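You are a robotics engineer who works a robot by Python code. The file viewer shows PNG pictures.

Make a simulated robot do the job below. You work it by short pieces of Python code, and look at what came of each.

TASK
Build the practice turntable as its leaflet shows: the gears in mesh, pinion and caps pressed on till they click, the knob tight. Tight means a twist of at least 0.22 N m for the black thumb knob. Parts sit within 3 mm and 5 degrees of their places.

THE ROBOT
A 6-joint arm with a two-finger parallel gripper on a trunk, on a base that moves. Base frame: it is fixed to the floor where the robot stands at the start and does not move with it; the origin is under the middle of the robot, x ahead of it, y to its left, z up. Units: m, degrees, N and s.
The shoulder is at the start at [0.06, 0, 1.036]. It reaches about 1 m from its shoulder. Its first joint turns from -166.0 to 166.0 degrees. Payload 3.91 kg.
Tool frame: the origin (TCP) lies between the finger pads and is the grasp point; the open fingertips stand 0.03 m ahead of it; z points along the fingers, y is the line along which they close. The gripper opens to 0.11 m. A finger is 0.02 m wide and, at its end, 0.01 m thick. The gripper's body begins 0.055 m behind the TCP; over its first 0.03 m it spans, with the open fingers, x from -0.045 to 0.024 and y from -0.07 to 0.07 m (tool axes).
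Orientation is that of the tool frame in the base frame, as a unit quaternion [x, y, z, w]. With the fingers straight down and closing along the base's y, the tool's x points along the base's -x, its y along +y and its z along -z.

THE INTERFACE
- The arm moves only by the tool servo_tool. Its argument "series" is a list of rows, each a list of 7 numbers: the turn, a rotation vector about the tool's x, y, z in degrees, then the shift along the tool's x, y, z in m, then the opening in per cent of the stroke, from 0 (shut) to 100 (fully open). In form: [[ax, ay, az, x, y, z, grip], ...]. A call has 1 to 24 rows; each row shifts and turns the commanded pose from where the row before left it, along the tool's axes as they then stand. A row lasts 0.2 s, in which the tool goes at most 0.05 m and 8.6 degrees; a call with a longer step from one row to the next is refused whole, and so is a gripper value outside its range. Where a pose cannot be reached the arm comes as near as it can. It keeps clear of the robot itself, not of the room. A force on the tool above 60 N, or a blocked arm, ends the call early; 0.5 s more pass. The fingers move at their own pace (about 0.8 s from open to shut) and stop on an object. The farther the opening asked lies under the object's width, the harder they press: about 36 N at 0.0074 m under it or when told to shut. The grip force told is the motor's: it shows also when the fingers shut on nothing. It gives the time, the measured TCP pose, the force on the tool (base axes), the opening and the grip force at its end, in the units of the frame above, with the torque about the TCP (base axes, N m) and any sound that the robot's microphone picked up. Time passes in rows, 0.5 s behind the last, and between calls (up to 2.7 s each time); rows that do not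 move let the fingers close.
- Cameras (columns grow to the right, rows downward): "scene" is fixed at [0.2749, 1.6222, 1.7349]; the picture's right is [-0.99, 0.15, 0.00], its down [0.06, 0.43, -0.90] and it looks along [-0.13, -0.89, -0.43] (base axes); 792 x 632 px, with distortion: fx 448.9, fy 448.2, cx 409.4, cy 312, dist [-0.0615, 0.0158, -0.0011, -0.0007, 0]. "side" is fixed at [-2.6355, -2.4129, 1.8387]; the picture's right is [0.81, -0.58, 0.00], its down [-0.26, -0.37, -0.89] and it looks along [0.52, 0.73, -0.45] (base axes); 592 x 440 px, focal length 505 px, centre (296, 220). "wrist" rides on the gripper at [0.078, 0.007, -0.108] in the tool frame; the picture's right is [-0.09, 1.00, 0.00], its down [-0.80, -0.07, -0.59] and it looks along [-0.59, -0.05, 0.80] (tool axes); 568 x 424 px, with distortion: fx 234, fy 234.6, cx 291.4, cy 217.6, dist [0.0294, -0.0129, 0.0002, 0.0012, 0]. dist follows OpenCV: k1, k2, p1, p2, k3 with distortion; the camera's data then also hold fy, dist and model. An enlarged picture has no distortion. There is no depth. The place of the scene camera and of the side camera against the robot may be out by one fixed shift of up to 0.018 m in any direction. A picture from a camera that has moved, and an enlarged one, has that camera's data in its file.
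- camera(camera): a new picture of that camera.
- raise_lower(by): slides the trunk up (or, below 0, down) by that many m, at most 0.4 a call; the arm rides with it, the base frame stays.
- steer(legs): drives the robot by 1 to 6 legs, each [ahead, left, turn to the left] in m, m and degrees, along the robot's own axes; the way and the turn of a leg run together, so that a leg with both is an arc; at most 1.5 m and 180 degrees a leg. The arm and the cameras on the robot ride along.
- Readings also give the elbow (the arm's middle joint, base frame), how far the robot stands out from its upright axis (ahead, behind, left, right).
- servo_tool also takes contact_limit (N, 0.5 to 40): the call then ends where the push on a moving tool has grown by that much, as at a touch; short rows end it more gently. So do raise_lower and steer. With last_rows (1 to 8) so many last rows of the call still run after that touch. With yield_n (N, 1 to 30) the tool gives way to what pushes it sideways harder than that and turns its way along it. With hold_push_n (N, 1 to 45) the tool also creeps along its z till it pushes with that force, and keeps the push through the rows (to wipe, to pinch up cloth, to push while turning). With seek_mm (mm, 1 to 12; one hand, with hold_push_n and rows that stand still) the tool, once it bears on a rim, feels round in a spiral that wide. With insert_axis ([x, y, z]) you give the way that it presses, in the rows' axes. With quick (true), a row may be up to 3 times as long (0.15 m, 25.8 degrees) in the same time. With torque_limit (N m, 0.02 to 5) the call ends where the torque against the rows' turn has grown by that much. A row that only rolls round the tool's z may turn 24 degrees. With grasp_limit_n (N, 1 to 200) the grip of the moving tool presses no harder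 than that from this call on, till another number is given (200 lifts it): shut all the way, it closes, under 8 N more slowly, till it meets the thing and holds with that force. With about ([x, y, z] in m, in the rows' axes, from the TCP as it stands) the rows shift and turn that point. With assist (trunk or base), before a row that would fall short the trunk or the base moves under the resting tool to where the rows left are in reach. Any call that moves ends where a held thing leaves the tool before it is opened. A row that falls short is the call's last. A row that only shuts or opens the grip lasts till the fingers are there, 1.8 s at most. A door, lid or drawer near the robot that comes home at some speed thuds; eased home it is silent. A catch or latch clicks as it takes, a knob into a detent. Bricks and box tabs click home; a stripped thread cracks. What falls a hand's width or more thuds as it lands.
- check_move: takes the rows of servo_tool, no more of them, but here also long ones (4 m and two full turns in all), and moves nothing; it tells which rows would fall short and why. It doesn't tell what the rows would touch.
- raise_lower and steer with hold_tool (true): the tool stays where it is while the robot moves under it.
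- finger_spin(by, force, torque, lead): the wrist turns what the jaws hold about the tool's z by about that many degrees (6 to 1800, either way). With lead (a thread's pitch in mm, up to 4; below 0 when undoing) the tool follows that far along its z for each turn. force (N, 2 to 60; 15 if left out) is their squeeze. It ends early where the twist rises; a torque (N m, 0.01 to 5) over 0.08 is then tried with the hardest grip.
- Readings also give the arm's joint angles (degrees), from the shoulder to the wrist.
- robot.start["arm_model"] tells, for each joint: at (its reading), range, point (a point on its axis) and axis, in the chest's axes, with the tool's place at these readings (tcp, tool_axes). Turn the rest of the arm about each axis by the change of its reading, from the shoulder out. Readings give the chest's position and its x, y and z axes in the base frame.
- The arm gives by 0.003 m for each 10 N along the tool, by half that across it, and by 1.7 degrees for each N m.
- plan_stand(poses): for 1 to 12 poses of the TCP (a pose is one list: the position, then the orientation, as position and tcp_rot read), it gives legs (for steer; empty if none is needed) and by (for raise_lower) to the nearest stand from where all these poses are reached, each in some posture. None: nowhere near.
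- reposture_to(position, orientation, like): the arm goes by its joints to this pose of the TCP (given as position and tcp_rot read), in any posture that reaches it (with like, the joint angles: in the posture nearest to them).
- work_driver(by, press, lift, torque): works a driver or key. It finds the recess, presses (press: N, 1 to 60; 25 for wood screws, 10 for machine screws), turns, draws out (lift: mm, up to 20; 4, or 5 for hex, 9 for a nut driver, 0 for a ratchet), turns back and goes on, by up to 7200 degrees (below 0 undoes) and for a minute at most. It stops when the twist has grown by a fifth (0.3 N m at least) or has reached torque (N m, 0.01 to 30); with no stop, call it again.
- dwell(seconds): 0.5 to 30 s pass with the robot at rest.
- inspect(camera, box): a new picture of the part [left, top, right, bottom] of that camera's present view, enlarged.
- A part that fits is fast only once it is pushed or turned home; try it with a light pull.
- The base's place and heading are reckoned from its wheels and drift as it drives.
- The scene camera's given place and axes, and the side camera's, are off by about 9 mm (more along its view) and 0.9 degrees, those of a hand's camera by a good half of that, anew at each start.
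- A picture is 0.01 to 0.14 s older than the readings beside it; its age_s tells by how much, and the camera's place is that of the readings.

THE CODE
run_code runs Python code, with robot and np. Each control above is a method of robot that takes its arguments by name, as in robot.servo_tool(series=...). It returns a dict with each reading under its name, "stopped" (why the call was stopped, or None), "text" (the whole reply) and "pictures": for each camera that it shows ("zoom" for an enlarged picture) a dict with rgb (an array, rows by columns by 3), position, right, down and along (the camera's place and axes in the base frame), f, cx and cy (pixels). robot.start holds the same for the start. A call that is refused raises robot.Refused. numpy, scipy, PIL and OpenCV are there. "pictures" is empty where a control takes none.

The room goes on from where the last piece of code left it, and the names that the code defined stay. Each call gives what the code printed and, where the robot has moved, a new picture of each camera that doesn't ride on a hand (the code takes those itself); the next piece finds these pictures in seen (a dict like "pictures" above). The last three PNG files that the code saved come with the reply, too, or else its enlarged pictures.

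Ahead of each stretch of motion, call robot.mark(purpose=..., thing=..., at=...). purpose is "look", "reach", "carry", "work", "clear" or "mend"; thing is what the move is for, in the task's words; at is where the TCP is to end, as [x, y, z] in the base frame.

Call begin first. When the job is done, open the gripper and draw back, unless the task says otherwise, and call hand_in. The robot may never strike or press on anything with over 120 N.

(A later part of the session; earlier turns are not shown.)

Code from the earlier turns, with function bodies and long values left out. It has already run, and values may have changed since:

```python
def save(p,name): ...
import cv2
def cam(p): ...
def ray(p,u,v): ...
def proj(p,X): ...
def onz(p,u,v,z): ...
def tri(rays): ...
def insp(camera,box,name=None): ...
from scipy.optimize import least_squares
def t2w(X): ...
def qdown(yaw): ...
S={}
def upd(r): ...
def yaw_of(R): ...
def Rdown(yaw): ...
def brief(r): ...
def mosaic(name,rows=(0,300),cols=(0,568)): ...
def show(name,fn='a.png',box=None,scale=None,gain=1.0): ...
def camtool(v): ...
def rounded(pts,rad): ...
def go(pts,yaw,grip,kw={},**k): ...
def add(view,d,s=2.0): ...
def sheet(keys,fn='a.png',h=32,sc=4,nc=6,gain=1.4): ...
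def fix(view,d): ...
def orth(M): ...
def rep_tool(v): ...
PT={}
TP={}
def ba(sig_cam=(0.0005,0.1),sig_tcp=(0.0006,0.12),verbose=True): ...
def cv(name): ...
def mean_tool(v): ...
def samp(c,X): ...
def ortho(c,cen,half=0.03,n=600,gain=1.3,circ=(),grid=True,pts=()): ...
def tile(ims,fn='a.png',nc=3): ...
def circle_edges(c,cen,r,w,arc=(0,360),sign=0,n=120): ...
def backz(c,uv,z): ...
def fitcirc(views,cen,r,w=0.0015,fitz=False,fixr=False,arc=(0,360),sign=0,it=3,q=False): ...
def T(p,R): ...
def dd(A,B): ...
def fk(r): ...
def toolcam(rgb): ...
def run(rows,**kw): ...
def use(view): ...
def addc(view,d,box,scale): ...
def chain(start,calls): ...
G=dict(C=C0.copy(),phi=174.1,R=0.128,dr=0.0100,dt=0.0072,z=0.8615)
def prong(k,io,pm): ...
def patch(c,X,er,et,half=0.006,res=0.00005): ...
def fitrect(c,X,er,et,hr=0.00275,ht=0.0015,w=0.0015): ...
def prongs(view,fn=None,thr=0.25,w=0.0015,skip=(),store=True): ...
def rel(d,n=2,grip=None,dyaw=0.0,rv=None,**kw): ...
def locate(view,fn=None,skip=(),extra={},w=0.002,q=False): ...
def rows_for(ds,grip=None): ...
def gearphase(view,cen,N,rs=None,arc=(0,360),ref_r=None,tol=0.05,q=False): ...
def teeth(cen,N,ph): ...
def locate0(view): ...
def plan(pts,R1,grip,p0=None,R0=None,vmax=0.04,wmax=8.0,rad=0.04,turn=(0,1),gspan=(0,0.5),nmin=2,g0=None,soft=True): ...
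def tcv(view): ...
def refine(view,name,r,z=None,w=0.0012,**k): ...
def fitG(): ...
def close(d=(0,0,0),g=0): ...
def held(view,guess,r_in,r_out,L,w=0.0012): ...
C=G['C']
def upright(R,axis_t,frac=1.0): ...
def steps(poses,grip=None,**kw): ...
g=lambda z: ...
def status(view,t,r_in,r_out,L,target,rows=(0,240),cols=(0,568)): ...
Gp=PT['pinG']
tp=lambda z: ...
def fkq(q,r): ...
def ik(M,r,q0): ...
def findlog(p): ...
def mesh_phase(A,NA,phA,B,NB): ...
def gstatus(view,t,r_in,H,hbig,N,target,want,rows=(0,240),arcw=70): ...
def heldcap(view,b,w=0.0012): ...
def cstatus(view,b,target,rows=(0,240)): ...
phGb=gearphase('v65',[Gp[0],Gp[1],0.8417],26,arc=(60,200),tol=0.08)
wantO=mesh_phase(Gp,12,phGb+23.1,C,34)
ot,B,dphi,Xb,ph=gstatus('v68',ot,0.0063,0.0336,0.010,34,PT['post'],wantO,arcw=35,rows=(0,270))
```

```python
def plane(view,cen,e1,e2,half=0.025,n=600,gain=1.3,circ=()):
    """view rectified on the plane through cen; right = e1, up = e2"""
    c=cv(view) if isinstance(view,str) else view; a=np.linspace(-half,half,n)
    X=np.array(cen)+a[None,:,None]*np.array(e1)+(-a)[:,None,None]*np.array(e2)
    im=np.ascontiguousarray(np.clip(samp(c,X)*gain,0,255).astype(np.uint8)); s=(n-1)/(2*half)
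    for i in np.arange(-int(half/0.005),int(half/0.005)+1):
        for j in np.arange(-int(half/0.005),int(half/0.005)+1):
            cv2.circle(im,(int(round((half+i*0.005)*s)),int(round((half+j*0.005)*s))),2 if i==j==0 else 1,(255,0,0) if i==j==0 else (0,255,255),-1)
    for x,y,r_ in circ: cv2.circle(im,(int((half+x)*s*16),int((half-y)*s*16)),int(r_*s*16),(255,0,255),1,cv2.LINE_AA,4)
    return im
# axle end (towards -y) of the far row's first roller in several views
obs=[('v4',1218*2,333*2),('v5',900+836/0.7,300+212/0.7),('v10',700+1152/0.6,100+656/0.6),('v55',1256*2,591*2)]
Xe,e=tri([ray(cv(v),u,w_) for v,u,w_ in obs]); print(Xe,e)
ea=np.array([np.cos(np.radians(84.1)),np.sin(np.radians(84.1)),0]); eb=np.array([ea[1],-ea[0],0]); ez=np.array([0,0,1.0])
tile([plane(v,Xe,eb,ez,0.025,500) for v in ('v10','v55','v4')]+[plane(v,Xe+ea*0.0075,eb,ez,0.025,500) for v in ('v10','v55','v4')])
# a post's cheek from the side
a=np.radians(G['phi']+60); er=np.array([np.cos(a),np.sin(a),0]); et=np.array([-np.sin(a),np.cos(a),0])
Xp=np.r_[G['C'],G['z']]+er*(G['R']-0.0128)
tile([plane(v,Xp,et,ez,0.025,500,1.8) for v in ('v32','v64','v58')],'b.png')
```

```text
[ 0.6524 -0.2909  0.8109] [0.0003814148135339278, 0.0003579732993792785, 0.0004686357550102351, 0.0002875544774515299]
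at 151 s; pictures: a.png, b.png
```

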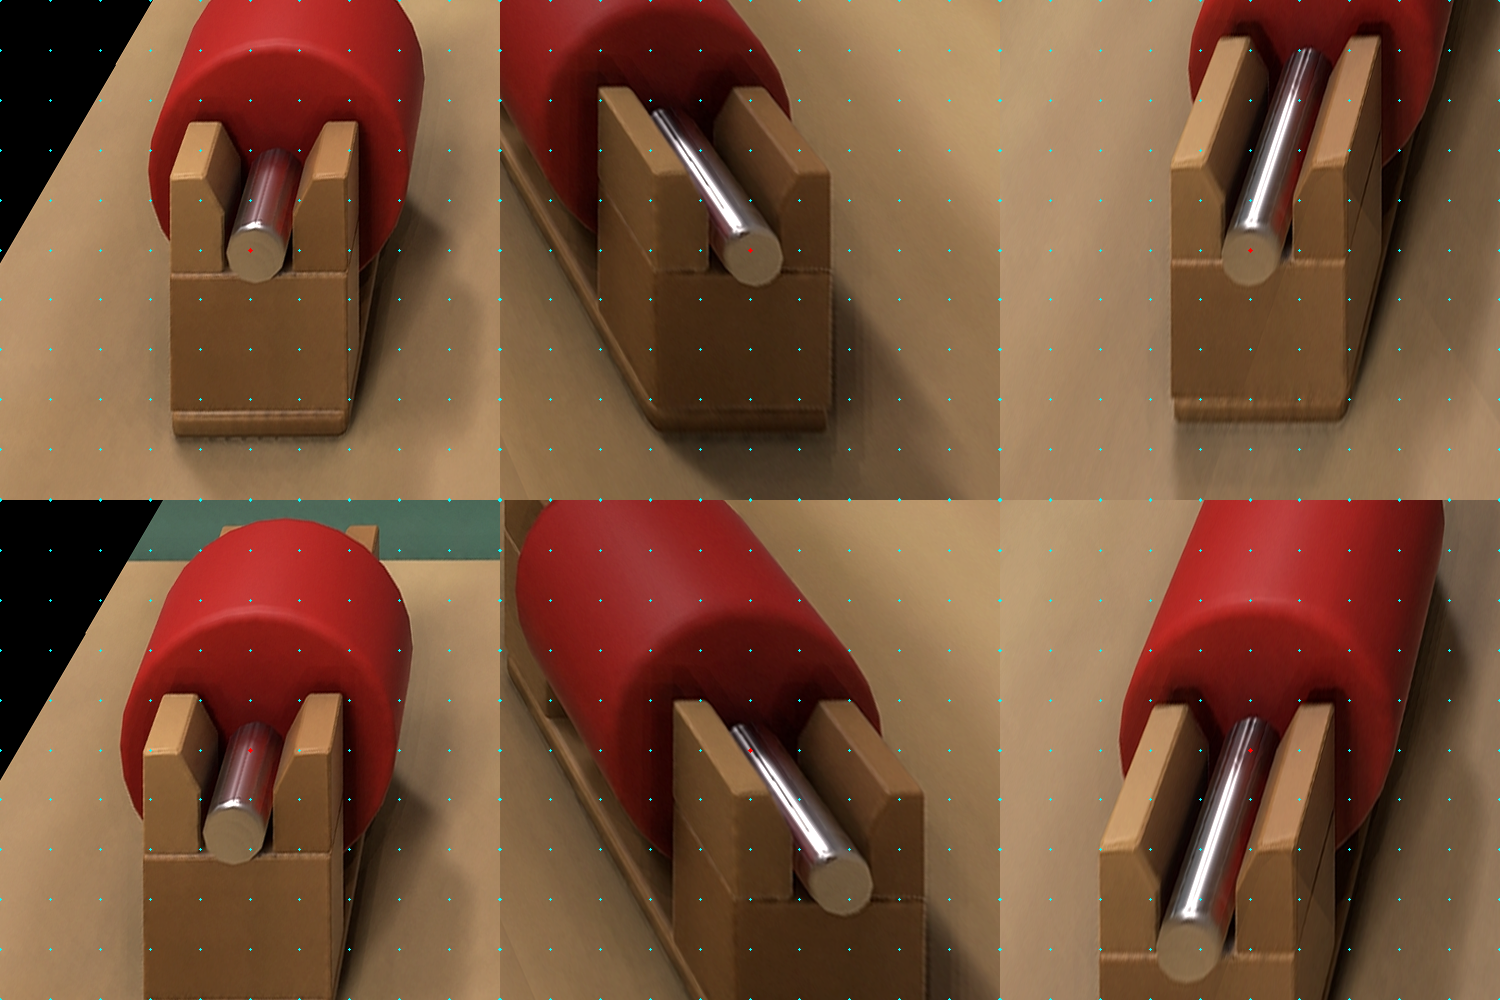

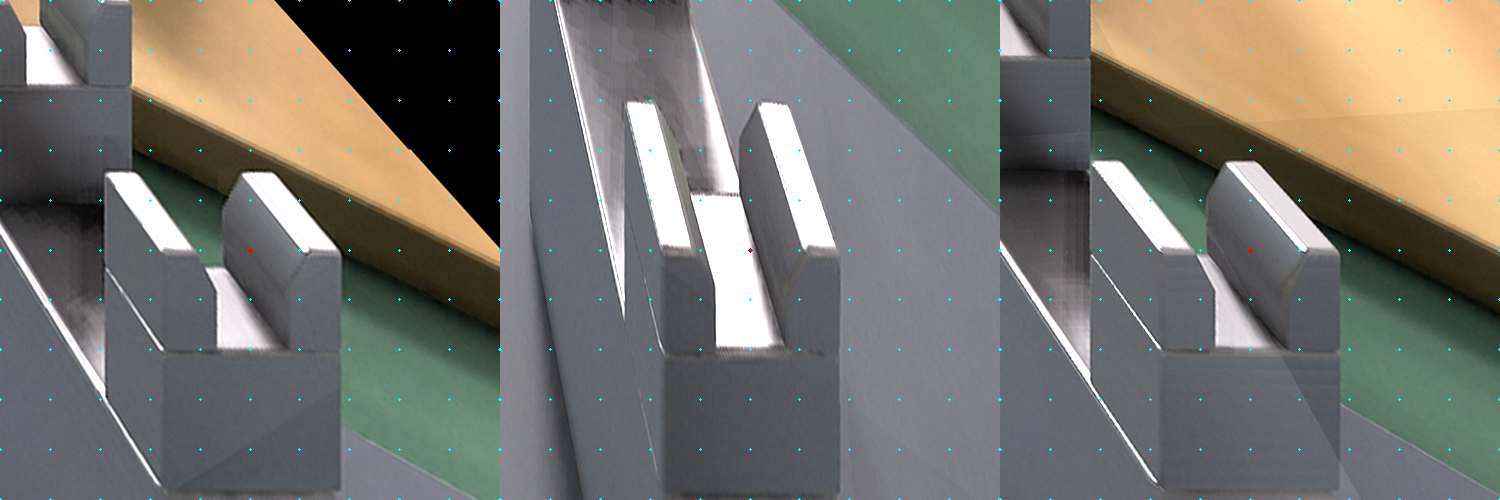

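```python
from scipy.spatial import ConvexHull
WR,WW,WF=0.014,0.006,0.001
def wheelpts(cen,az,tilt=0.0,R_=None,W_=None):
    R_=WR if R_ is None else R_; W_=WW if W_ is None else W_
    a=np.radians(az); t=np.radians(tilt); ax=np.array([np.cos(a)*np.cos(t),np.sin(a)*np.cos(t),np.sin(t)]); e1=np.array([-np.sin(a),np.cos(a),0]); e2=np.cross(ax,e1)
    th=np.linspace(0,2*np.pi,72,endpoint=False); ring=np.cos(th)[:,None]*e1+np.sin(th)[:,None]*e2; P=[]
    for s in (-1,1):
        for b in np.radians([0,30,60,90]): P.append(cen+ax*s*(W_-WF+WF*np.sin(b))+ring*(R_-WF+WF*np.cos(b)))
    return np.concatenate(P)
def hulldist(q,pts):
    h=ConvexHull(q); return (pts@h.equations[:,:2].T+h.equations[:,2]).max(1)
def redcontour(c,cen,az,margin=45):
    q=proj(c,wheelpts(cen,az)); x0,y0=np.maximum(q.min(0)-margin,0).astype(int); x1,y1=(q.max(0)+margin).astype(int)
    im=cv2.GaussianBlur(c['rgb'][y0:y1,x0:x1].astype(np.float32),(0,0),0.8)
    m=((im[...,0]-im[...,1])/(im[...,0]+im[...,1]+8)>0.42).astype(np.uint8); m=cv2.morphologyEx(m,cv2.MORPH_OPEN,np.ones((3,3),np.uint8))
    cs,_=cv2.findContours(m,cv2.RETR_EXTERNAL,cv2.CHAIN_APPROX_NONE); big=max(cs,key=cv2.contourArea)[:,0,:]
    return (big+[x0,y0]).astype(float)[::2]
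def fitwheel(views,cen,az,free=(1,1,0,1,0,0,0),q=False,fn=None):
    cs=[cv(v) if isinstance(v,str) else v for v in views]; E=[redcontour(c,np.array(cen),az) for c in cs]
    x=np.r_[np.array(cen)*1000,az,0,WR*1000,WW*1000]; free=np.array(free,bool)
    def res(y):
        xx=x.copy(); xx[free]=y; P=wheelpts(xx[:3]/1000,xx[3],xx[4],xx[5]/1000,xx[6]/1000)
        return np.concatenate([hulldist(proj(c,P),e)+0.5 for c,e in zip(cs,E)])
    for fs in (8,2.5,0.8):
        s=least_squares(res,x[free],loss='cauchy',f_scale=fs,diff_step=None,x_scale=1.0); x[free]=s.x
    if not q: print('wheel',np.round(x,2),'inliers %.2f'%(np.abs(s.fun)<1.5).mean())
    if fn:
        ims=[]
        for c in cs:
            qq=proj(c,wheelpts(x[:3]/1000,x[3],x[4],x[5]/1000,x[6]/1000)); h=qq[ConvexHull(qq).vertices]; m=qq.mean(0).astype(int)
            im=np.ascontiguousarray(np.clip(c['rgb']*1.6,0,255).astype(np.uint8)); cv2.polylines(im,[(h*16).astype(np.int32)],True,(0,255,255),1,cv2.LINE_AA,4)
            ims.append(im[max(0,m[1]-260):m[1]+260,max(0,m[0]-260):m[0]+260])
        tile(ims,fn,nc=4)
    return x
x=fitwheel(['v4','v5','v55','v2'],[0.6538,-0.2775,0.810],84.1,free=(1,1,1,1,0,1,1),fn='a.png')
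WR,WW=x[5]/1000,x[6]/1000; ZW=x[2]/1000
RL=[]
for u,v in [(1435,268),(1125,297),(823,325),(1322,587),(1090,602),(857,618)]:
    g=onz(cv('v55'),2*u,2*v,ZW); RL.append(fitwheel(['v55'],g,84.1,free=(1,1,0,0,0,0,0))[:3]/1000)
```

```text
wheel [ 654.03 -275.44  810.97   85.1     0.     13.61    4.01] inliers 0.37
wheel [ 579.31 -267.8   810.97   84.1     0.     13.61    4.01] inliers 0.33
wheel [ 573.2  -327.48  810.97   84.1     0.     13.61    4.01] inliers 0.45
wheel [ 566.72 -391.09  810.97   84.1     0.     13.61    4.01] inliers 0.29
wheel [ 653.95 -275.5   810.97   84.1     0.     13.61    4.01] inliers 0.45
wheel [ 647.87 -335.12  810.97   84.1     0.     13.61    4.01] inliers 0.52
wheel [ 641.44 -398.73  810.97   84.1     0.     13.61    4.01] inliers 0.40
at 151 s; pictures: none, as the robot has not moved
```

```python
ims=[]
for v in ('v4','v5','v55','v2'):
    c=cv(v); cen=np.array([0.6538,-0.2765,0.810]); e=redcontour(c,cen,84.1); m=proj(c,cen).astype(int)
    im=np.ascontiguousarray(np.clip(c['rgb']*1.6,0,255).astype(np.uint8))
    for a in e: cv2.circle(im,(int(a[0]),int(a[1])),1,(0,255,0),-1)
    qq=proj(c,wheelpts(x[:3]/1000,x[3])); h=qq[ConvexHull(qq).vertices]; cv2.polylines(im,[(h*16).astype(np.int32)],True,(0,255,255),1,cv2.LINE_AA,4)
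    ims.append(im[max(0,m[1]-220):m[1]+220,max(0,m[0]-220):m[0]+220].copy())
tile(ims,'w.png',nc=4)
```

```text
at 151 s; pictures: w.png
```

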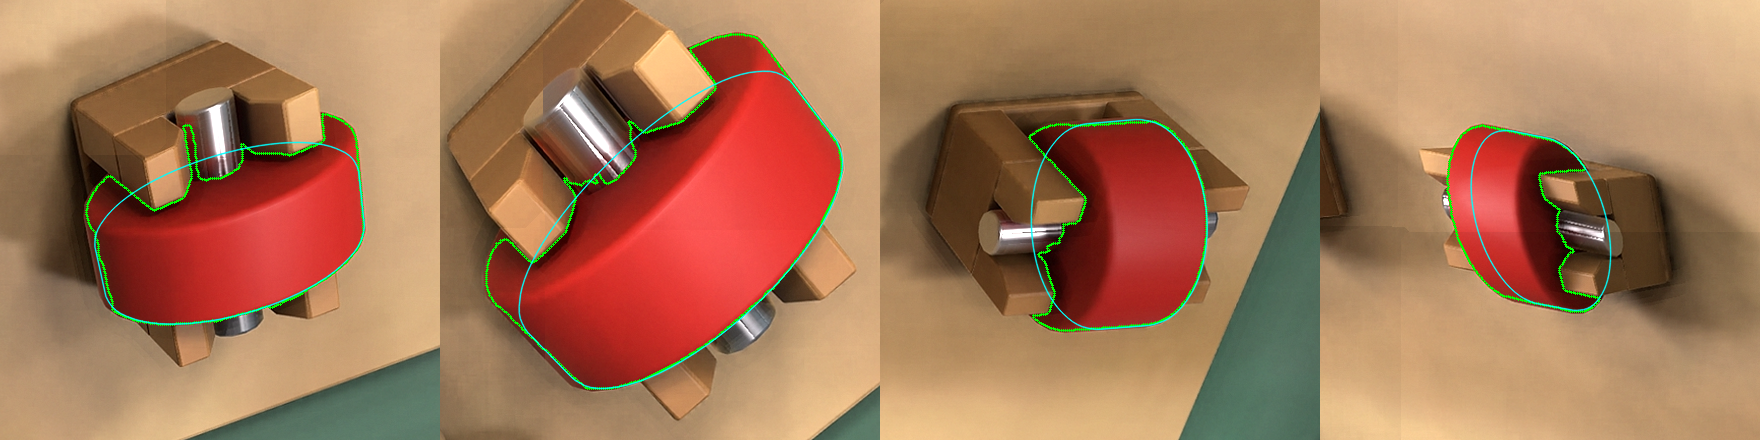

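```python
WR,WW=0.014,0.006
def fitwheel(views,cen,az,free=(1,1,0,1,0,0,0),q=False,fn=None):
    cs=[cv(v) if isinstance(v,str) else v for v in views]; E=[redcontour(c,np.array(cen),az) for c in cs]
    x=np.r_[np.array(cen)*1000,az,0,WR*1000,WW*1000]; free=np.array(free,bool); x00=x.copy()
    def dist(y):
        xx=x.copy(); xx[free]=x00[free]+y; P=wheelpts(xx[:3]/1000,xx[3],xx[4],xx[5]/1000,xx[6]/1000)
        return np.concatenate([hulldist(proj(c,P),e)+0.5 for c,e in zip(cs,E)])
    y=np.zeros(free.sum())
    for fs in (3,1.5,0.8):
        def res(y):
            d=dist(y); return np.where(d>0,np.sqrt(2*4*(np.sqrt(1+d*d/4)-1)),-fs*np.sqrt(np.log1p((d/fs)**2)))
        y=least_squares(res,y).x
    d=dist(y); x[free]=x00[free]+y
    if not q: print('wheel',np.round(x,2),'inliers %.2f'%(np.abs(d)<1.5).mean(),'max out %.1f'%d.max())
    if fn:
        ims=[]
        for c in cs:
            qq=proj(c,wheelpts(x[:3]/1000,x[3],x[4],x[5]/1000,x[6]/1000)); h=qq[ConvexHull(qq).vertices]; m=qq.mean(0).astype(int)
            im=np.ascontiguousarray(np.clip(c['rgb']*1.6,0,255).astype(np.uint8)); cv2.polylines(im,[(h*16).astype(np.int32)],True,(0,255,255),1,cv2.LINE_AA,4)
            ims.append(im[max(0,m[1]-230):m[1]+230,max(0,m[0]-230):m[0]+230].copy())
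        tile(ims,fn,nc=4)
    return x
for v,g in (('v4',None),): pass
x=fitwheel(['v4','v5','v55','v2'],[0.6538,-0.2775,0.810],84.1,free=(1,1,1,1,0,1,1),fn='w.png')
WR,WW=x[5]/1000,x[6]/1000; ZW=x[2]/1000
RL=[]
for u,v in [(1435,268),(1125,297),(823,325),(1322,587),(1090,602),(857,618)]:
    g=onz(cv('v55'),2*u,2*v,ZW); RL.append(fitwheel(['v55'],g,84.1,free=(1,1,0,0,0,0,0))[:3]/1000)
```

```text
wheel [ 653.93 -277.41  810.77   84.37    0.     13.75    6.06] inliers 0.53 max out 6.1
wheel [ 579.24 -269.79  810.77   84.1     0.     13.75    6.06] inliers 0.56 max out 2.0
wheel [ 573.15 -329.51  810.77   84.1     0.     13.75    6.06] inliers 0.59 max out 23.5
wheel [ 566.95 -390.04  810.77   84.1     0.     13.75    6.06] inliers 0.40 max out 28.1
wheel [ 653.79 -277.51  810.77   84.1     0.     13.75    6.06] inliers 0.56 max out 0.7
wheel [ 648.   -337.08  810.77   84.1     0.     13.75    6.06] inliers 0.50 max out 2.4
wheel [ 641.88 -397.44  810.77   84.1     0.     13.75    6.06] inliers 0.43 max out 1.8
at 151 s; pictures: w.png
```

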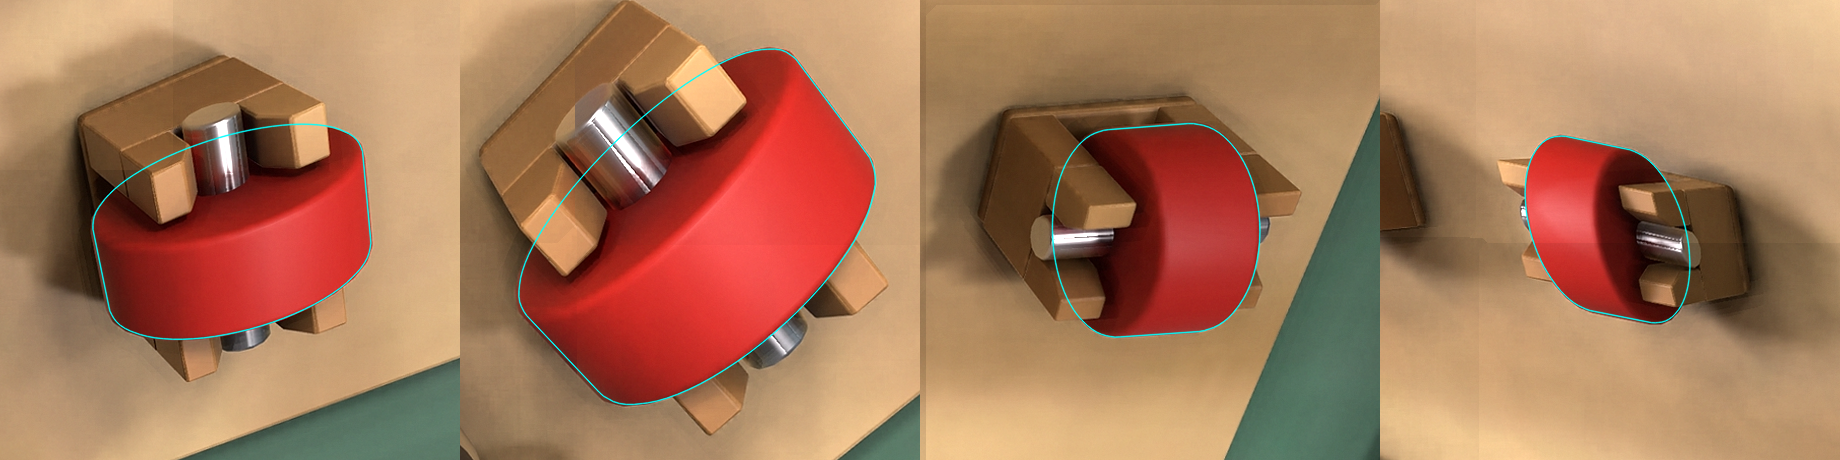

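```python
RL=[np.array([a,b,ZW]) for a,b in [(0.5793,-0.2698),(0.5731,-0.3295),(0.5669,-0.3892),(0.6539,-0.2775),(0.6478,-0.3372),(0.6416,-0.3969)]]
ZW=0.8106; WR=0.0138; WW=0.00603
robot.mark(purpose='clear',thing='orange gear',at=[C[0],C[1],0.96])
run([[0,0,0,0,0,0,38]])
S['R']=orth(S['R']+TP['v68'][1]); p=S['p']; Rr=RL[3]
robot.mark(purpose='reach',thing='roller',at=[Rr[0],Rr[1],0.849])
r=go([[p[0],p[1],0.975],[0.68,-0.2,0.94],[Rr[0],Rr[1],0.90],[Rr[0],Rr[1],0.866]],-5.9,21,rad=0.025,turn=(0.3,0.8),gspan=(0.45,1))
mosaic('v69',rows=(90,240),cols=(205,385)); locate0('v69')
x=fitwheel(['v69'],Rr,84.1,free=(1,1,0,1,0,0,0)); x2=fitwheel(['v69'],Rr,84.1,free=(1,1,1,1,0,0,0),fn='w.png'); print(TP['v69'][0])
show('v69',box=(1300,600,2300,1400),scale=0.7,gain=1.2)
```

```text
t 152.6 p [0.7207, -0.0584, 0.8839] yaw 5.16 z [ 0.0018  0.0041 -1.    ] F [0.6, -0.5, 0.5] T [0.0, 0.0, 0.04] open 0.0418 gf 0.0 stop None {'mean force': [-0.89, 0.31, 0.75], "joints allow a turn about the tool's z of": [150.0, -190.0]}
t 156.3 p [0.6568, -0.2761, 0.8662] yaw -5.84 z [ 0.0001  0.002  -1.    ] F [0.3, 0.4, -0.2] T [-0.02, 0.02, -0.01] open 0.0229 gf 0.1 stop None {"joints allow a turn about the tool's z of": [160.0, -170.0]}
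 rows 13 miss mm [2.9 1.4 0.2]
wheel [ 654.08 -277.83  810.77   83.76    0.     13.8     6.03] inliers 0.43 max out 6.9
wheel [ 650.57 -277.51  820.83   83.12    0.     13.8     6.03] inliers 0.50 max out 2.3
[ 0.6566 -0.2767  0.866 ]
at 156 s; pictures: scene, side, w.png, a.png
```

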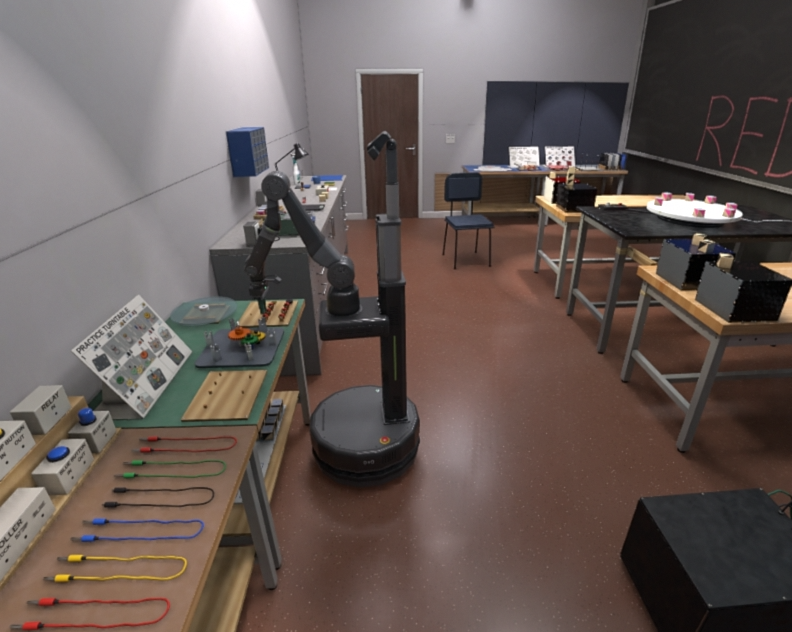

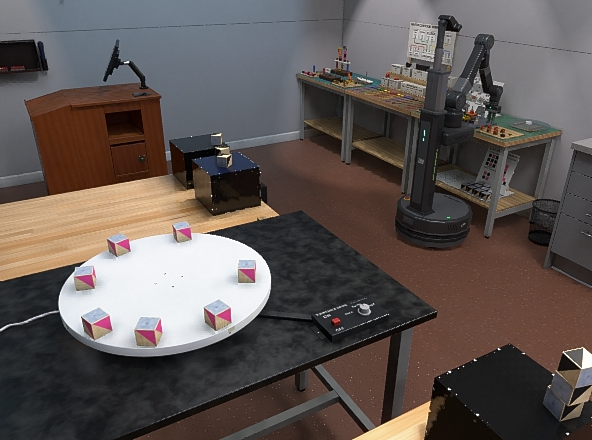

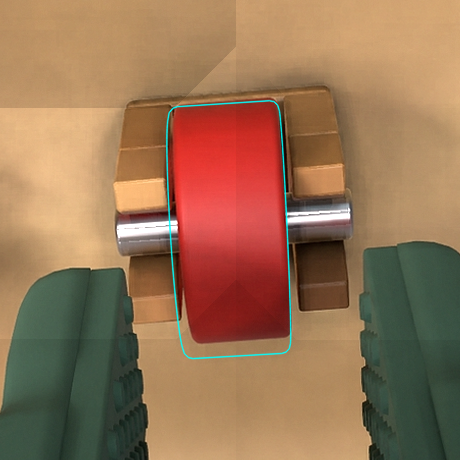

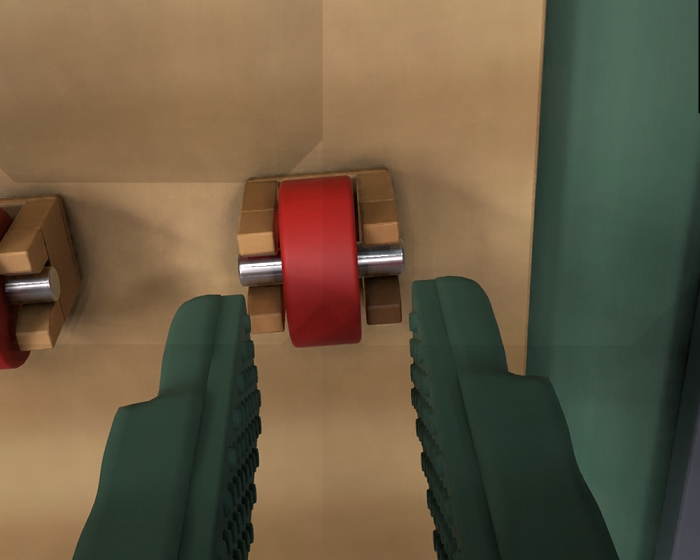

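```python
def wheel_down(view,x):
    d=np.array([x[0]/1000,x[1]/1000,0.8492])-TP[view][0]; print('d',d); assert np.linalg.norm(d[:2])<0.006
    return run(rows_for([[d[0]*0.8,d[1]*0.8,d[2]*0.35],[0,0,d[2]*0.35],[0,0,d[2]*0.22],[0,0,d[2]*0.08]]),contact_limit=5)
def wheel_check(view,Rr):
    mosaic(view,rows=(125,235),cols=(245,345)); locate0(view)
    x=fitwheel([view],Rr,84.1,free=(1,1,0,0,0,0,0),fn='w.png'); t=TP[view][1].T@(x[:3]/1000-TP[view][0]); print('in tool',t,TP[view][0],yaw_of(TP[view][1])); return t
r=wheel_down('v69',x); t=wheel_check('v70',Rr)
```

```text
d [-0.0025 -0.0011 -0.0168]
t 157.4 p [0.652, -0.2772, 0.8502] yaw -5.84 z [ 0.0001  0.002  -1.    ] F [0.2, 0.3, -0.3] T [0.0, -0.01, 0.02] open 0.0229 gf 0.0 stop None {"joints allow a turn about the tool's z of": [160.0, -170.0]}
wheel [ 653.88 -277.65  810.77   84.1     0.     13.8     6.03] inliers 0.37 max out 16.5
in tool [-0.0016  0.0007  0.0393] [ 0.6523 -0.2782  0.85  ] -5.818011290999715
at 157 s; pictures: scene, side, w.png
```

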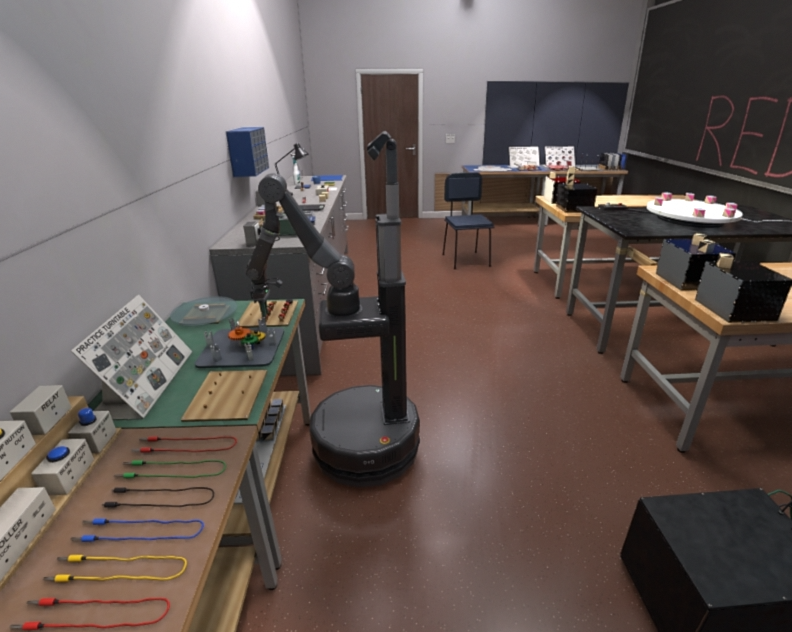

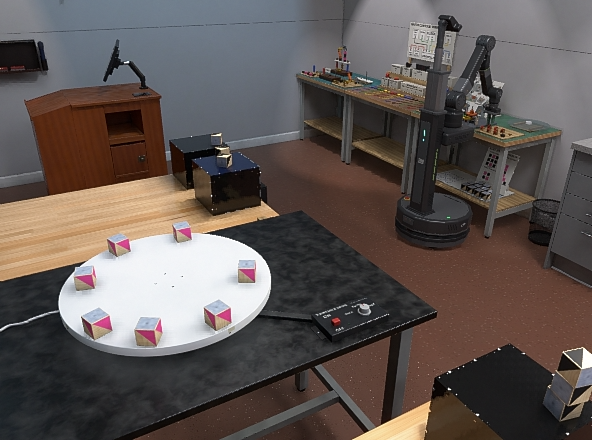

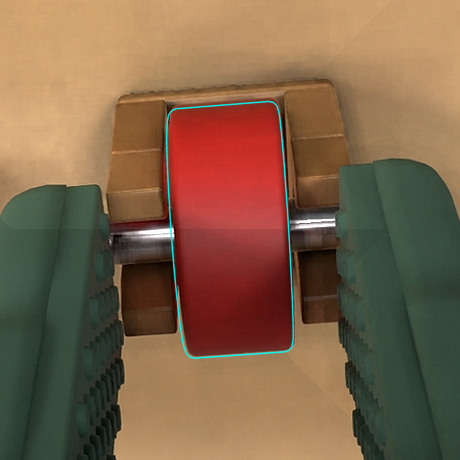

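```python
def postc(k):
    return np.mean([PT[prong(k,io,pm)[0]] for io in 'io' for pm in '+-'],0)
def heldwheel(view,t,fn='w.png'):
    x=fitwheel([tcv(view)],t,90,free=(1,1,0,1,0,0,0),fn=fn); return x[:3]/1000,x[3]
r=close((-0.001,0.0005,0.001)); assert 0.008<r['opening']<0.013
t=wheel_check('v71',Rr)
Pk=postc(2); p=S['p']
robot.mark(purpose='carry',thing='roller',at=[Pk[0],Pk[1],0.893])
r=go([[p[0],p[1],0.935],[Pk[0],Pk[1],0.935],[Pk[0],Pk[1],0.8795+t[2]]],24.1,0,rad=0.035,turn=(0.25,0.8))
def wstatus(view,t,k,rows=(0,240),fn='b.png'):
    mosaic(view,rows=rows); locate(view,fn); P,R=TP[view]; t,az=heldwheel(view,t); X=P+R@t
    a=np.radians(G['phi']+60*k); er=np.array([np.cos(a),np.sin(a),0]); et=np.array([-np.sin(a),np.cos(a),0]); d=X-postc(k)
    axb=R@np.array([np.cos(np.radians(az)),np.sin(np.radians(az)),0]); dy=(np.degrees(np.arctan2(axb[1],axb[0]))-G['phi']-60*k+90)%180-90
    print('wheel',X,'radial %.2f tangential %.2f above prongs %.2f mm, axle off %.2f deg'%(d@er*1000,d@et*1000,d[2]*1000,dy)); return t,d,dy
t,d,dy=wstatus('v72',t,2); show('v72')
```

```text
t 158.3 p [0.6547, -0.2783, 0.8489] yaw -5.84 z [-0.0019  0.0021 -1.    ] F [0.2, 0.0, 0.0] T [-0.02, -0.01, -0.01] open 0.0108 gf 36.2 stop None {"joints allow a turn about the tool's z of": [160.0, -170.0]}
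wheel [ 654.61 -278.56  810.77   84.1     0.     13.8     6.03] inliers 0.46 max out 6.4
in tool [-0.0009 -0.0001  0.0378] [ 0.6538 -0.2784  0.8486] -5.745708928722943
t 160.8 p [0.7744, -0.1727, 0.9172] yaw 23.76 z [-0.0027 -0.0067 -1.    ] F [-0.2, 0.7, 0.2] T [-0.03, -0.02, -0.02] open 0.0108 gf 36.4 stop None {"joints allow a turn about the tool's z of": [180.0, -160.0]}
 rows 10 miss mm [ 0.3  2.3 -0.1]
v72 n 2 corr [ 0.23  0.54  0.17  0.02 -0.01 -0.01] res px med 0.49 max 1.05 P [ 0.774  -0.1727  0.917 ] yaw 23.78 z [-0.0015 -0.0048 -1.    ]
wheel [-0.64 -0.1  37.79 90.15  0.   13.8   6.03] inliers 0.50 max out 0.7
wheel [ 0.7746 -0.1727  0.8792] radial -1.90 tangential 1.37 above prongs 17.77 mm, axle off -0.49 deg
at 161 s; pictures: scene, side, b.png, w.png, a.png
```

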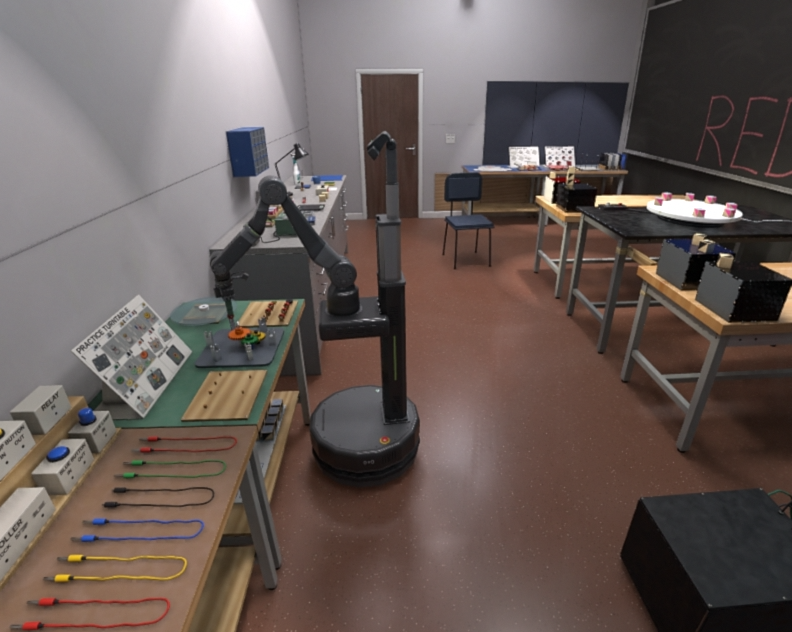

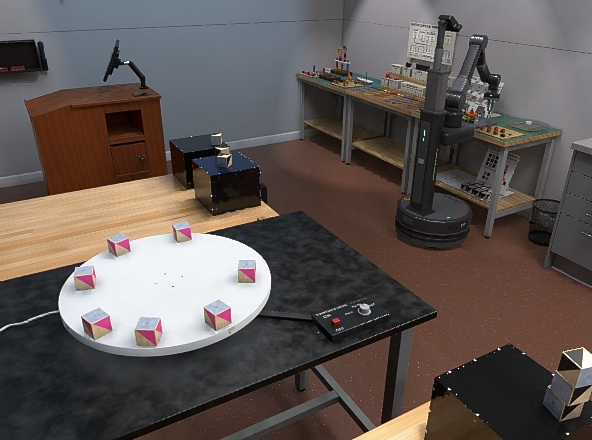

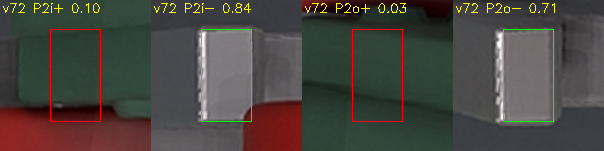

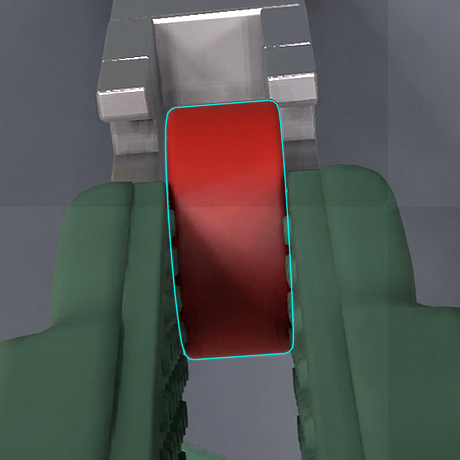

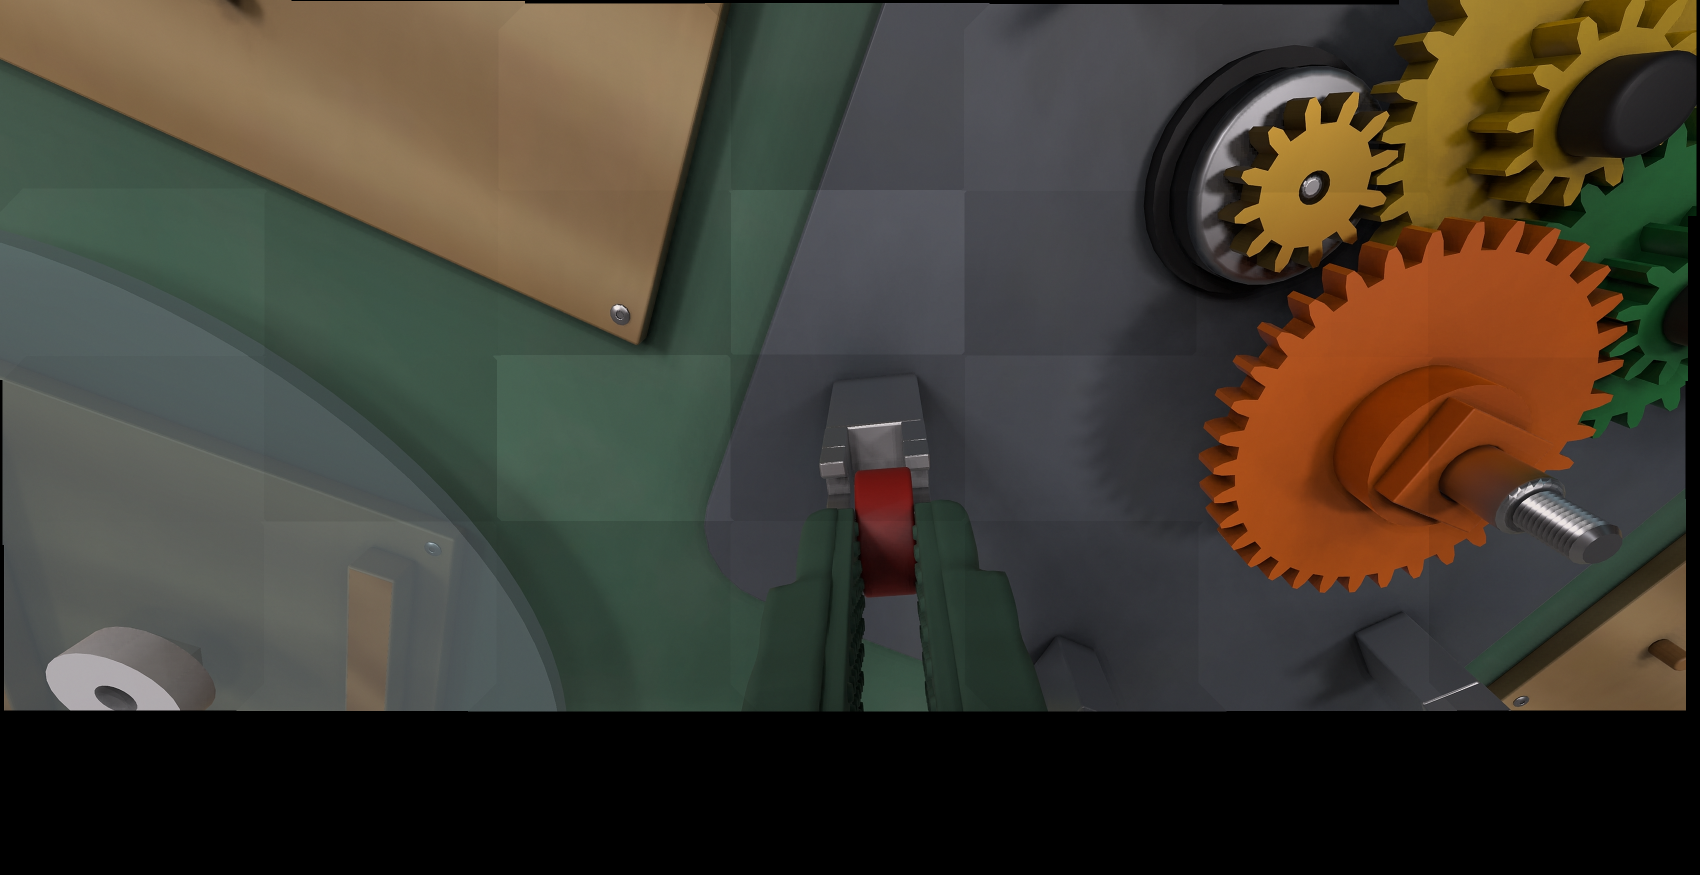

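```python
def wheel_in(d,dy,k=0.85):
    h=d[2]+0.0068; ds=[[-k*d[0],-k*d[1],-0.0012],[0,0,-0.002],[0,0,-0.002]] if d[2]>0.014 else [[-k*d[0],-k*d[1],0.0003],[0,0,-0.002]]
    left=h+sum(a[2] for a in ds); n=max(1,int(np.ceil((left-0.002)/0.004))); ds+=[[0,0,-(left-0.002)/n]]*n+[[0,0,-0.002]]
    rows=rows_for(ds)
    if abs(dy)>0.4: rows[0][2]=float(dy)
    return run(rows,contact_limit=4)
r=wheel_in(d,dy)
t,d,dy=wstatus('v73',t,2,fn=None); show('v73',box=(1400,700,2200,1400),scale=0.8,gain=1.4)
```

```text
t 162.9 p [0.7743, -0.1745, 0.8928] yaw 24.35 z [-0.0026 -0.0067 -1.    ] F [-2.0, -0.5, 0.2] T [0.0, 0.01, 0.02] open 0.0108 gf 36.0 stop None {"joints allow a turn about the tool's z of": [180.0, -160.0]}
no landmarks
wheel [-0.54 -0.43 37.79 92.26  0.   13.8   6.03] inliers 0.30 max out 1.6
wheel [ 0.7749 -0.1754  0.8556] radial 0.66 tangential 0.53 above prongs -5.87 mm, axle off -2.05 deg
at 163 s; pictures: scene, side, w.png, a.png
```

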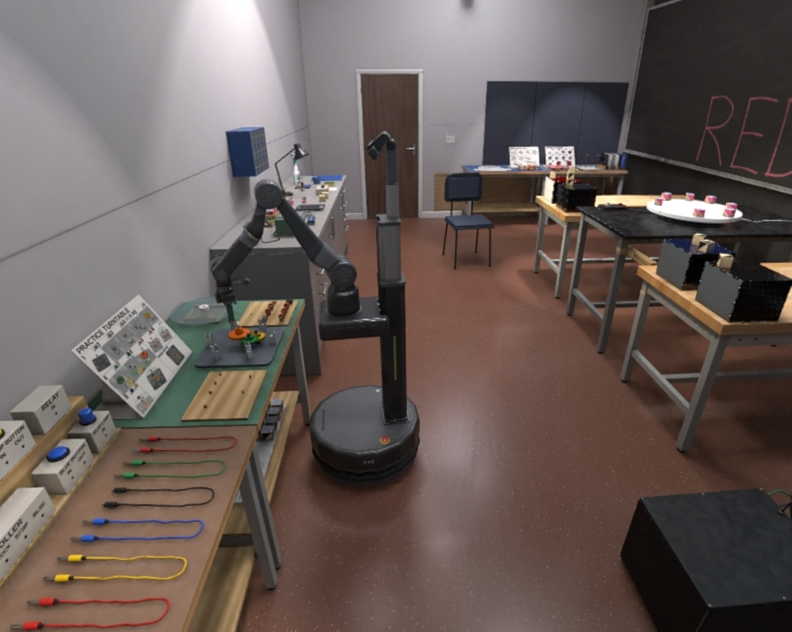

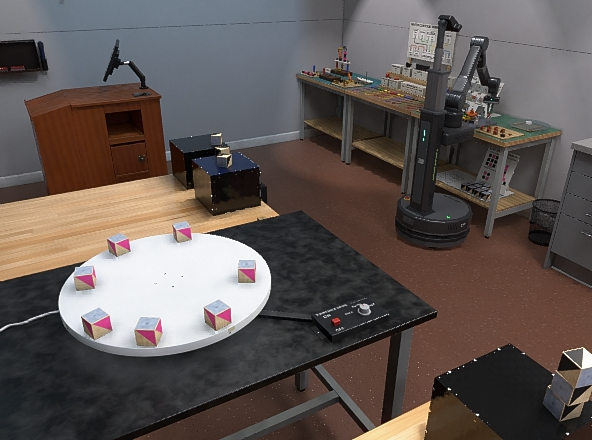

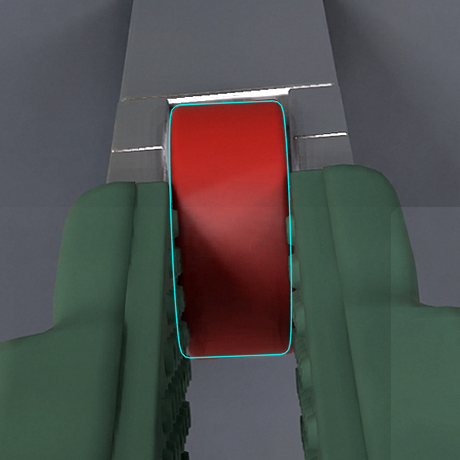

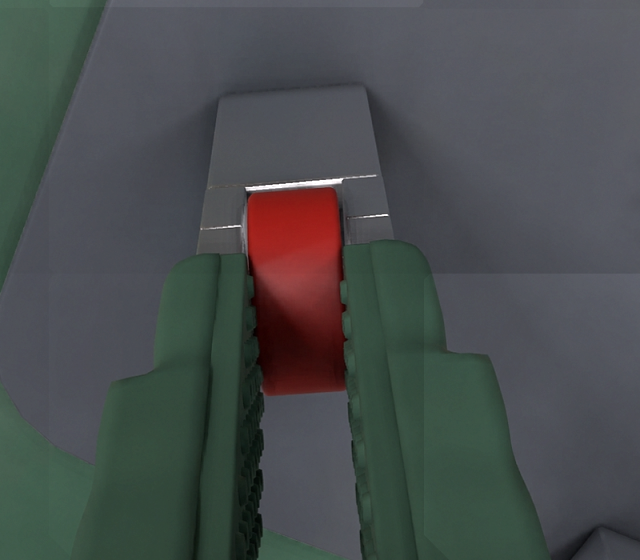

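```python
VN=[73]
def nv(): VN[0]+=1; return 'v%d'%VN[0]
def release_wheel(k):
    Pk=postc(k); robot.mark(purpose='clear',thing='roller',at=[Pk[0],Pk[1],0.93])
    run([[0,0,0,0,0,0,24]])
    v=nv(); mosaic(v,rows=(125,235),cols=(245,345)); locate0(v); show(v,'b.png',box=(1480,820,2080,1350),scale=0.8,gain=1.4); return v
def fetch(i,via,dyaw=None):
    global Rr
    Rr=RL[i]; p=S['p']
    robot.mark(purpose='reach',thing='roller',at=[Rr[0],Rr[1],0.849])
    r=go([[p[0],p[1],via[0][2]]]+via+[[Rr[0],Rr[1],0.895],[Rr[0],Rr[1],0.866]],-5.9,21,rad=0.025,turn=(0.1,0.85),gspan=(0.45,1))
    v=nv(); mosaic(v,rows=(110,220),cols=(245,345)); locate0(v)
    x=fitwheel([v],Rr,84.1,free=(1,1,0,0,0,0,0)); assert np.linalg.norm(x[:2]/1000-Rr[:2])<0.003
    r=wheel_down(v,x); return wheel_check(nv(),Rr)
release_wheel(2)
t=fetch(4,[[0.72,-0.24,0.93]])
```

```text
t 163.8 p [0.7747, -0.1747, 0.8915] yaw 24.96 z [ 0.0041 -0.0093 -0.9999] F [0.9, 0.2, -0.3] T [0.02, 0.03, 0.02] open 0.0268 gf 0.1 stop None {'mean force': [-0.76, -0.12, 0.58], "joints allow a turn about the tool's z of": [180.0, -160.0]}
t 166.0 p [0.647, -0.3372, 0.8645] yaw -6.31 z [-0.0037  0.0062 -1.    ] F [1.0, -0.2, -0.7] T [0.01, -0.01, 0.01] open 0.0228 gf 0.1 stop None {"joints allow a turn about the tool's z of": [170.0, -160.0]}
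 rows 10 miss mm [-0.8  0.  -1.5]
wheel [ 648.27 -337.5   810.77   84.1     0.     13.8     6.03] inliers 0.43 max out 6.6
d [ 0.0007  0.0001 -0.015 ]
t 167.1 p [0.6465, -0.3366, 0.8504] yaw -6.31 z [-0.0038  0.0042 -1.    ] F [0.1, -1.3, -0.1] T [0.03, -0.01, 0.01] open 0.0228 gf 0.0 stop None {"joints allow a turn about the tool's z of": [170.0, -160.0]}
wheel [ 647.74 -337.25  810.77   84.1     0.     13.8     6.03] inliers 0.39 max out 10.1
in tool [-0.0015 -0.0003  0.0404] [ 0.6464 -0.337   0.8512] -6.288358696162618
at 167 s; pictures: scene, side, b.png, w.png
```

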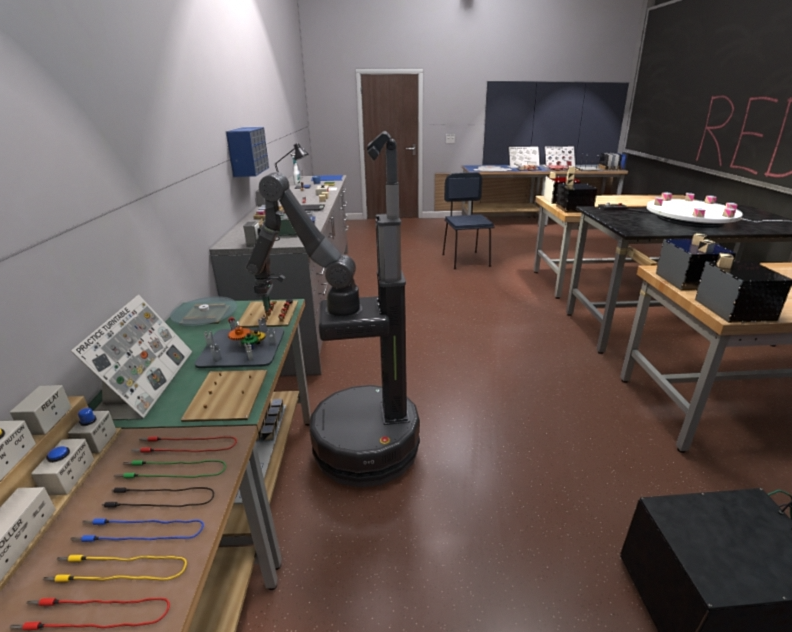

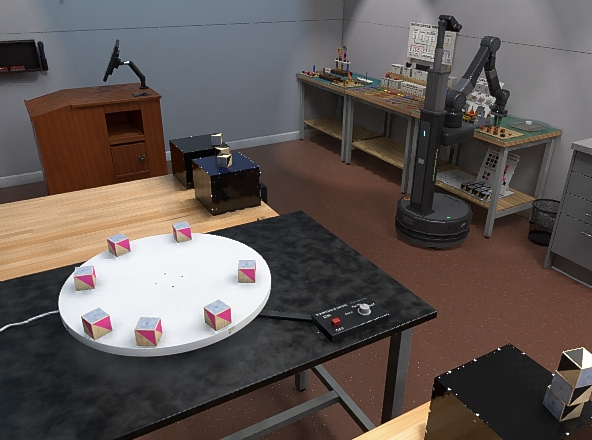

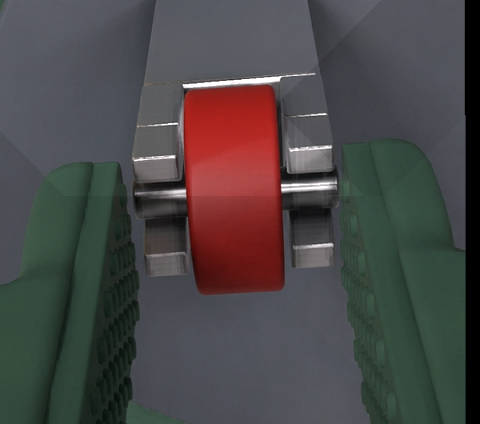

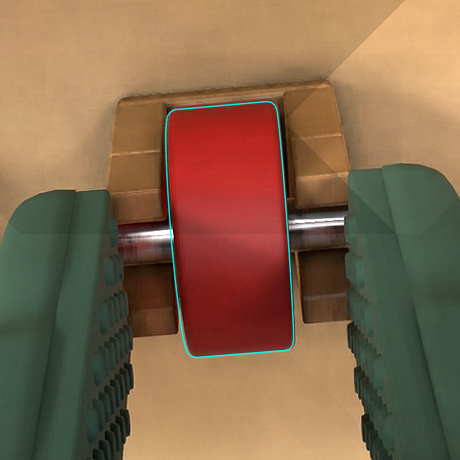

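```python
def carry_wheel(t,k,yaw,via):
    r=close((t[0]*0.7,t[1]*0.7,float(np.clip(t[2]-0.0383,-0.002,0.003)))); assert 0.008<r['opening']<0.013
    t=wheel_check(nv(),Rr); assert t[2]<0.0402
    Pk=postc(k); p=S['p']
    robot.mark(purpose='carry',thing='roller',at=[Pk[0],Pk[1],0.893])
    r=go([[p[0],p[1],via[0][2] if via[0][2]<0.945 else 0.93]]+via+[[Pk[0],Pk[1],via[-1][2]],[Pk[0],Pk[1],0.8795+t[2]]],yaw,0,rad=0.03,turn=(0.13,0.9))
    v=nv(); out=wstatus(v,t,k); show(v); return out
t,d,dy=carry_wheel(t,3,84.1,[[0.76,-0.19,0.94]])
```

```text
t 168.0 p [0.6488, -0.3371, 0.8481] yaw -6.31 z [-0.0037  0.0062 -1.    ] F [-1.0, -0.2, 0.7] T [0.0, 0.01, 0.03] open 0.0108 gf 35.7 stop None {"joints allow a turn about the tool's z of": [170.0, -160.0]}
wheel [ 648.08 -337.16  810.77   84.1     0.     13.8     6.03] inliers 0.52 max out 4.6
in tool [ 0.     -0.0001  0.0375] [ 0.6483 -0.3373  0.8482] -6.325875649365957
t 172.5 p [0.8482, -0.0714, 0.9172] yaw 84.25 z [-0.003  -0.0027 -1.    ] F [0.2, -0.3, 0.3] T [0.01, -0.01, 0.01] open 0.0108 gf 36.6 stop None {"joints allow a turn about the tool's z of": [230.0, -100.0]}
 rows 18 miss mm [-1.  -0.   0.2]
v78 n 2 corr [ 0.05  0.38  0.02  0.01  0.   -0.01] res px med 1.05 max 1.76 P [ 0.848  -0.0713  0.9178] yaw 84.29 z [-0.0026 -0.0027 -1.    ]
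wheel [ 0.23 -0.09 37.46 89.77  0.   13.8   6.03] inliers 0.45 max out 0.6
wheel [ 0.848  -0.0717  0.8804] radial -1.23 tangential -0.41 above prongs 18.93 mm, axle off 0.38 deg
at 173 s; pictures: scene, side, b.png, w.png, a.png
```

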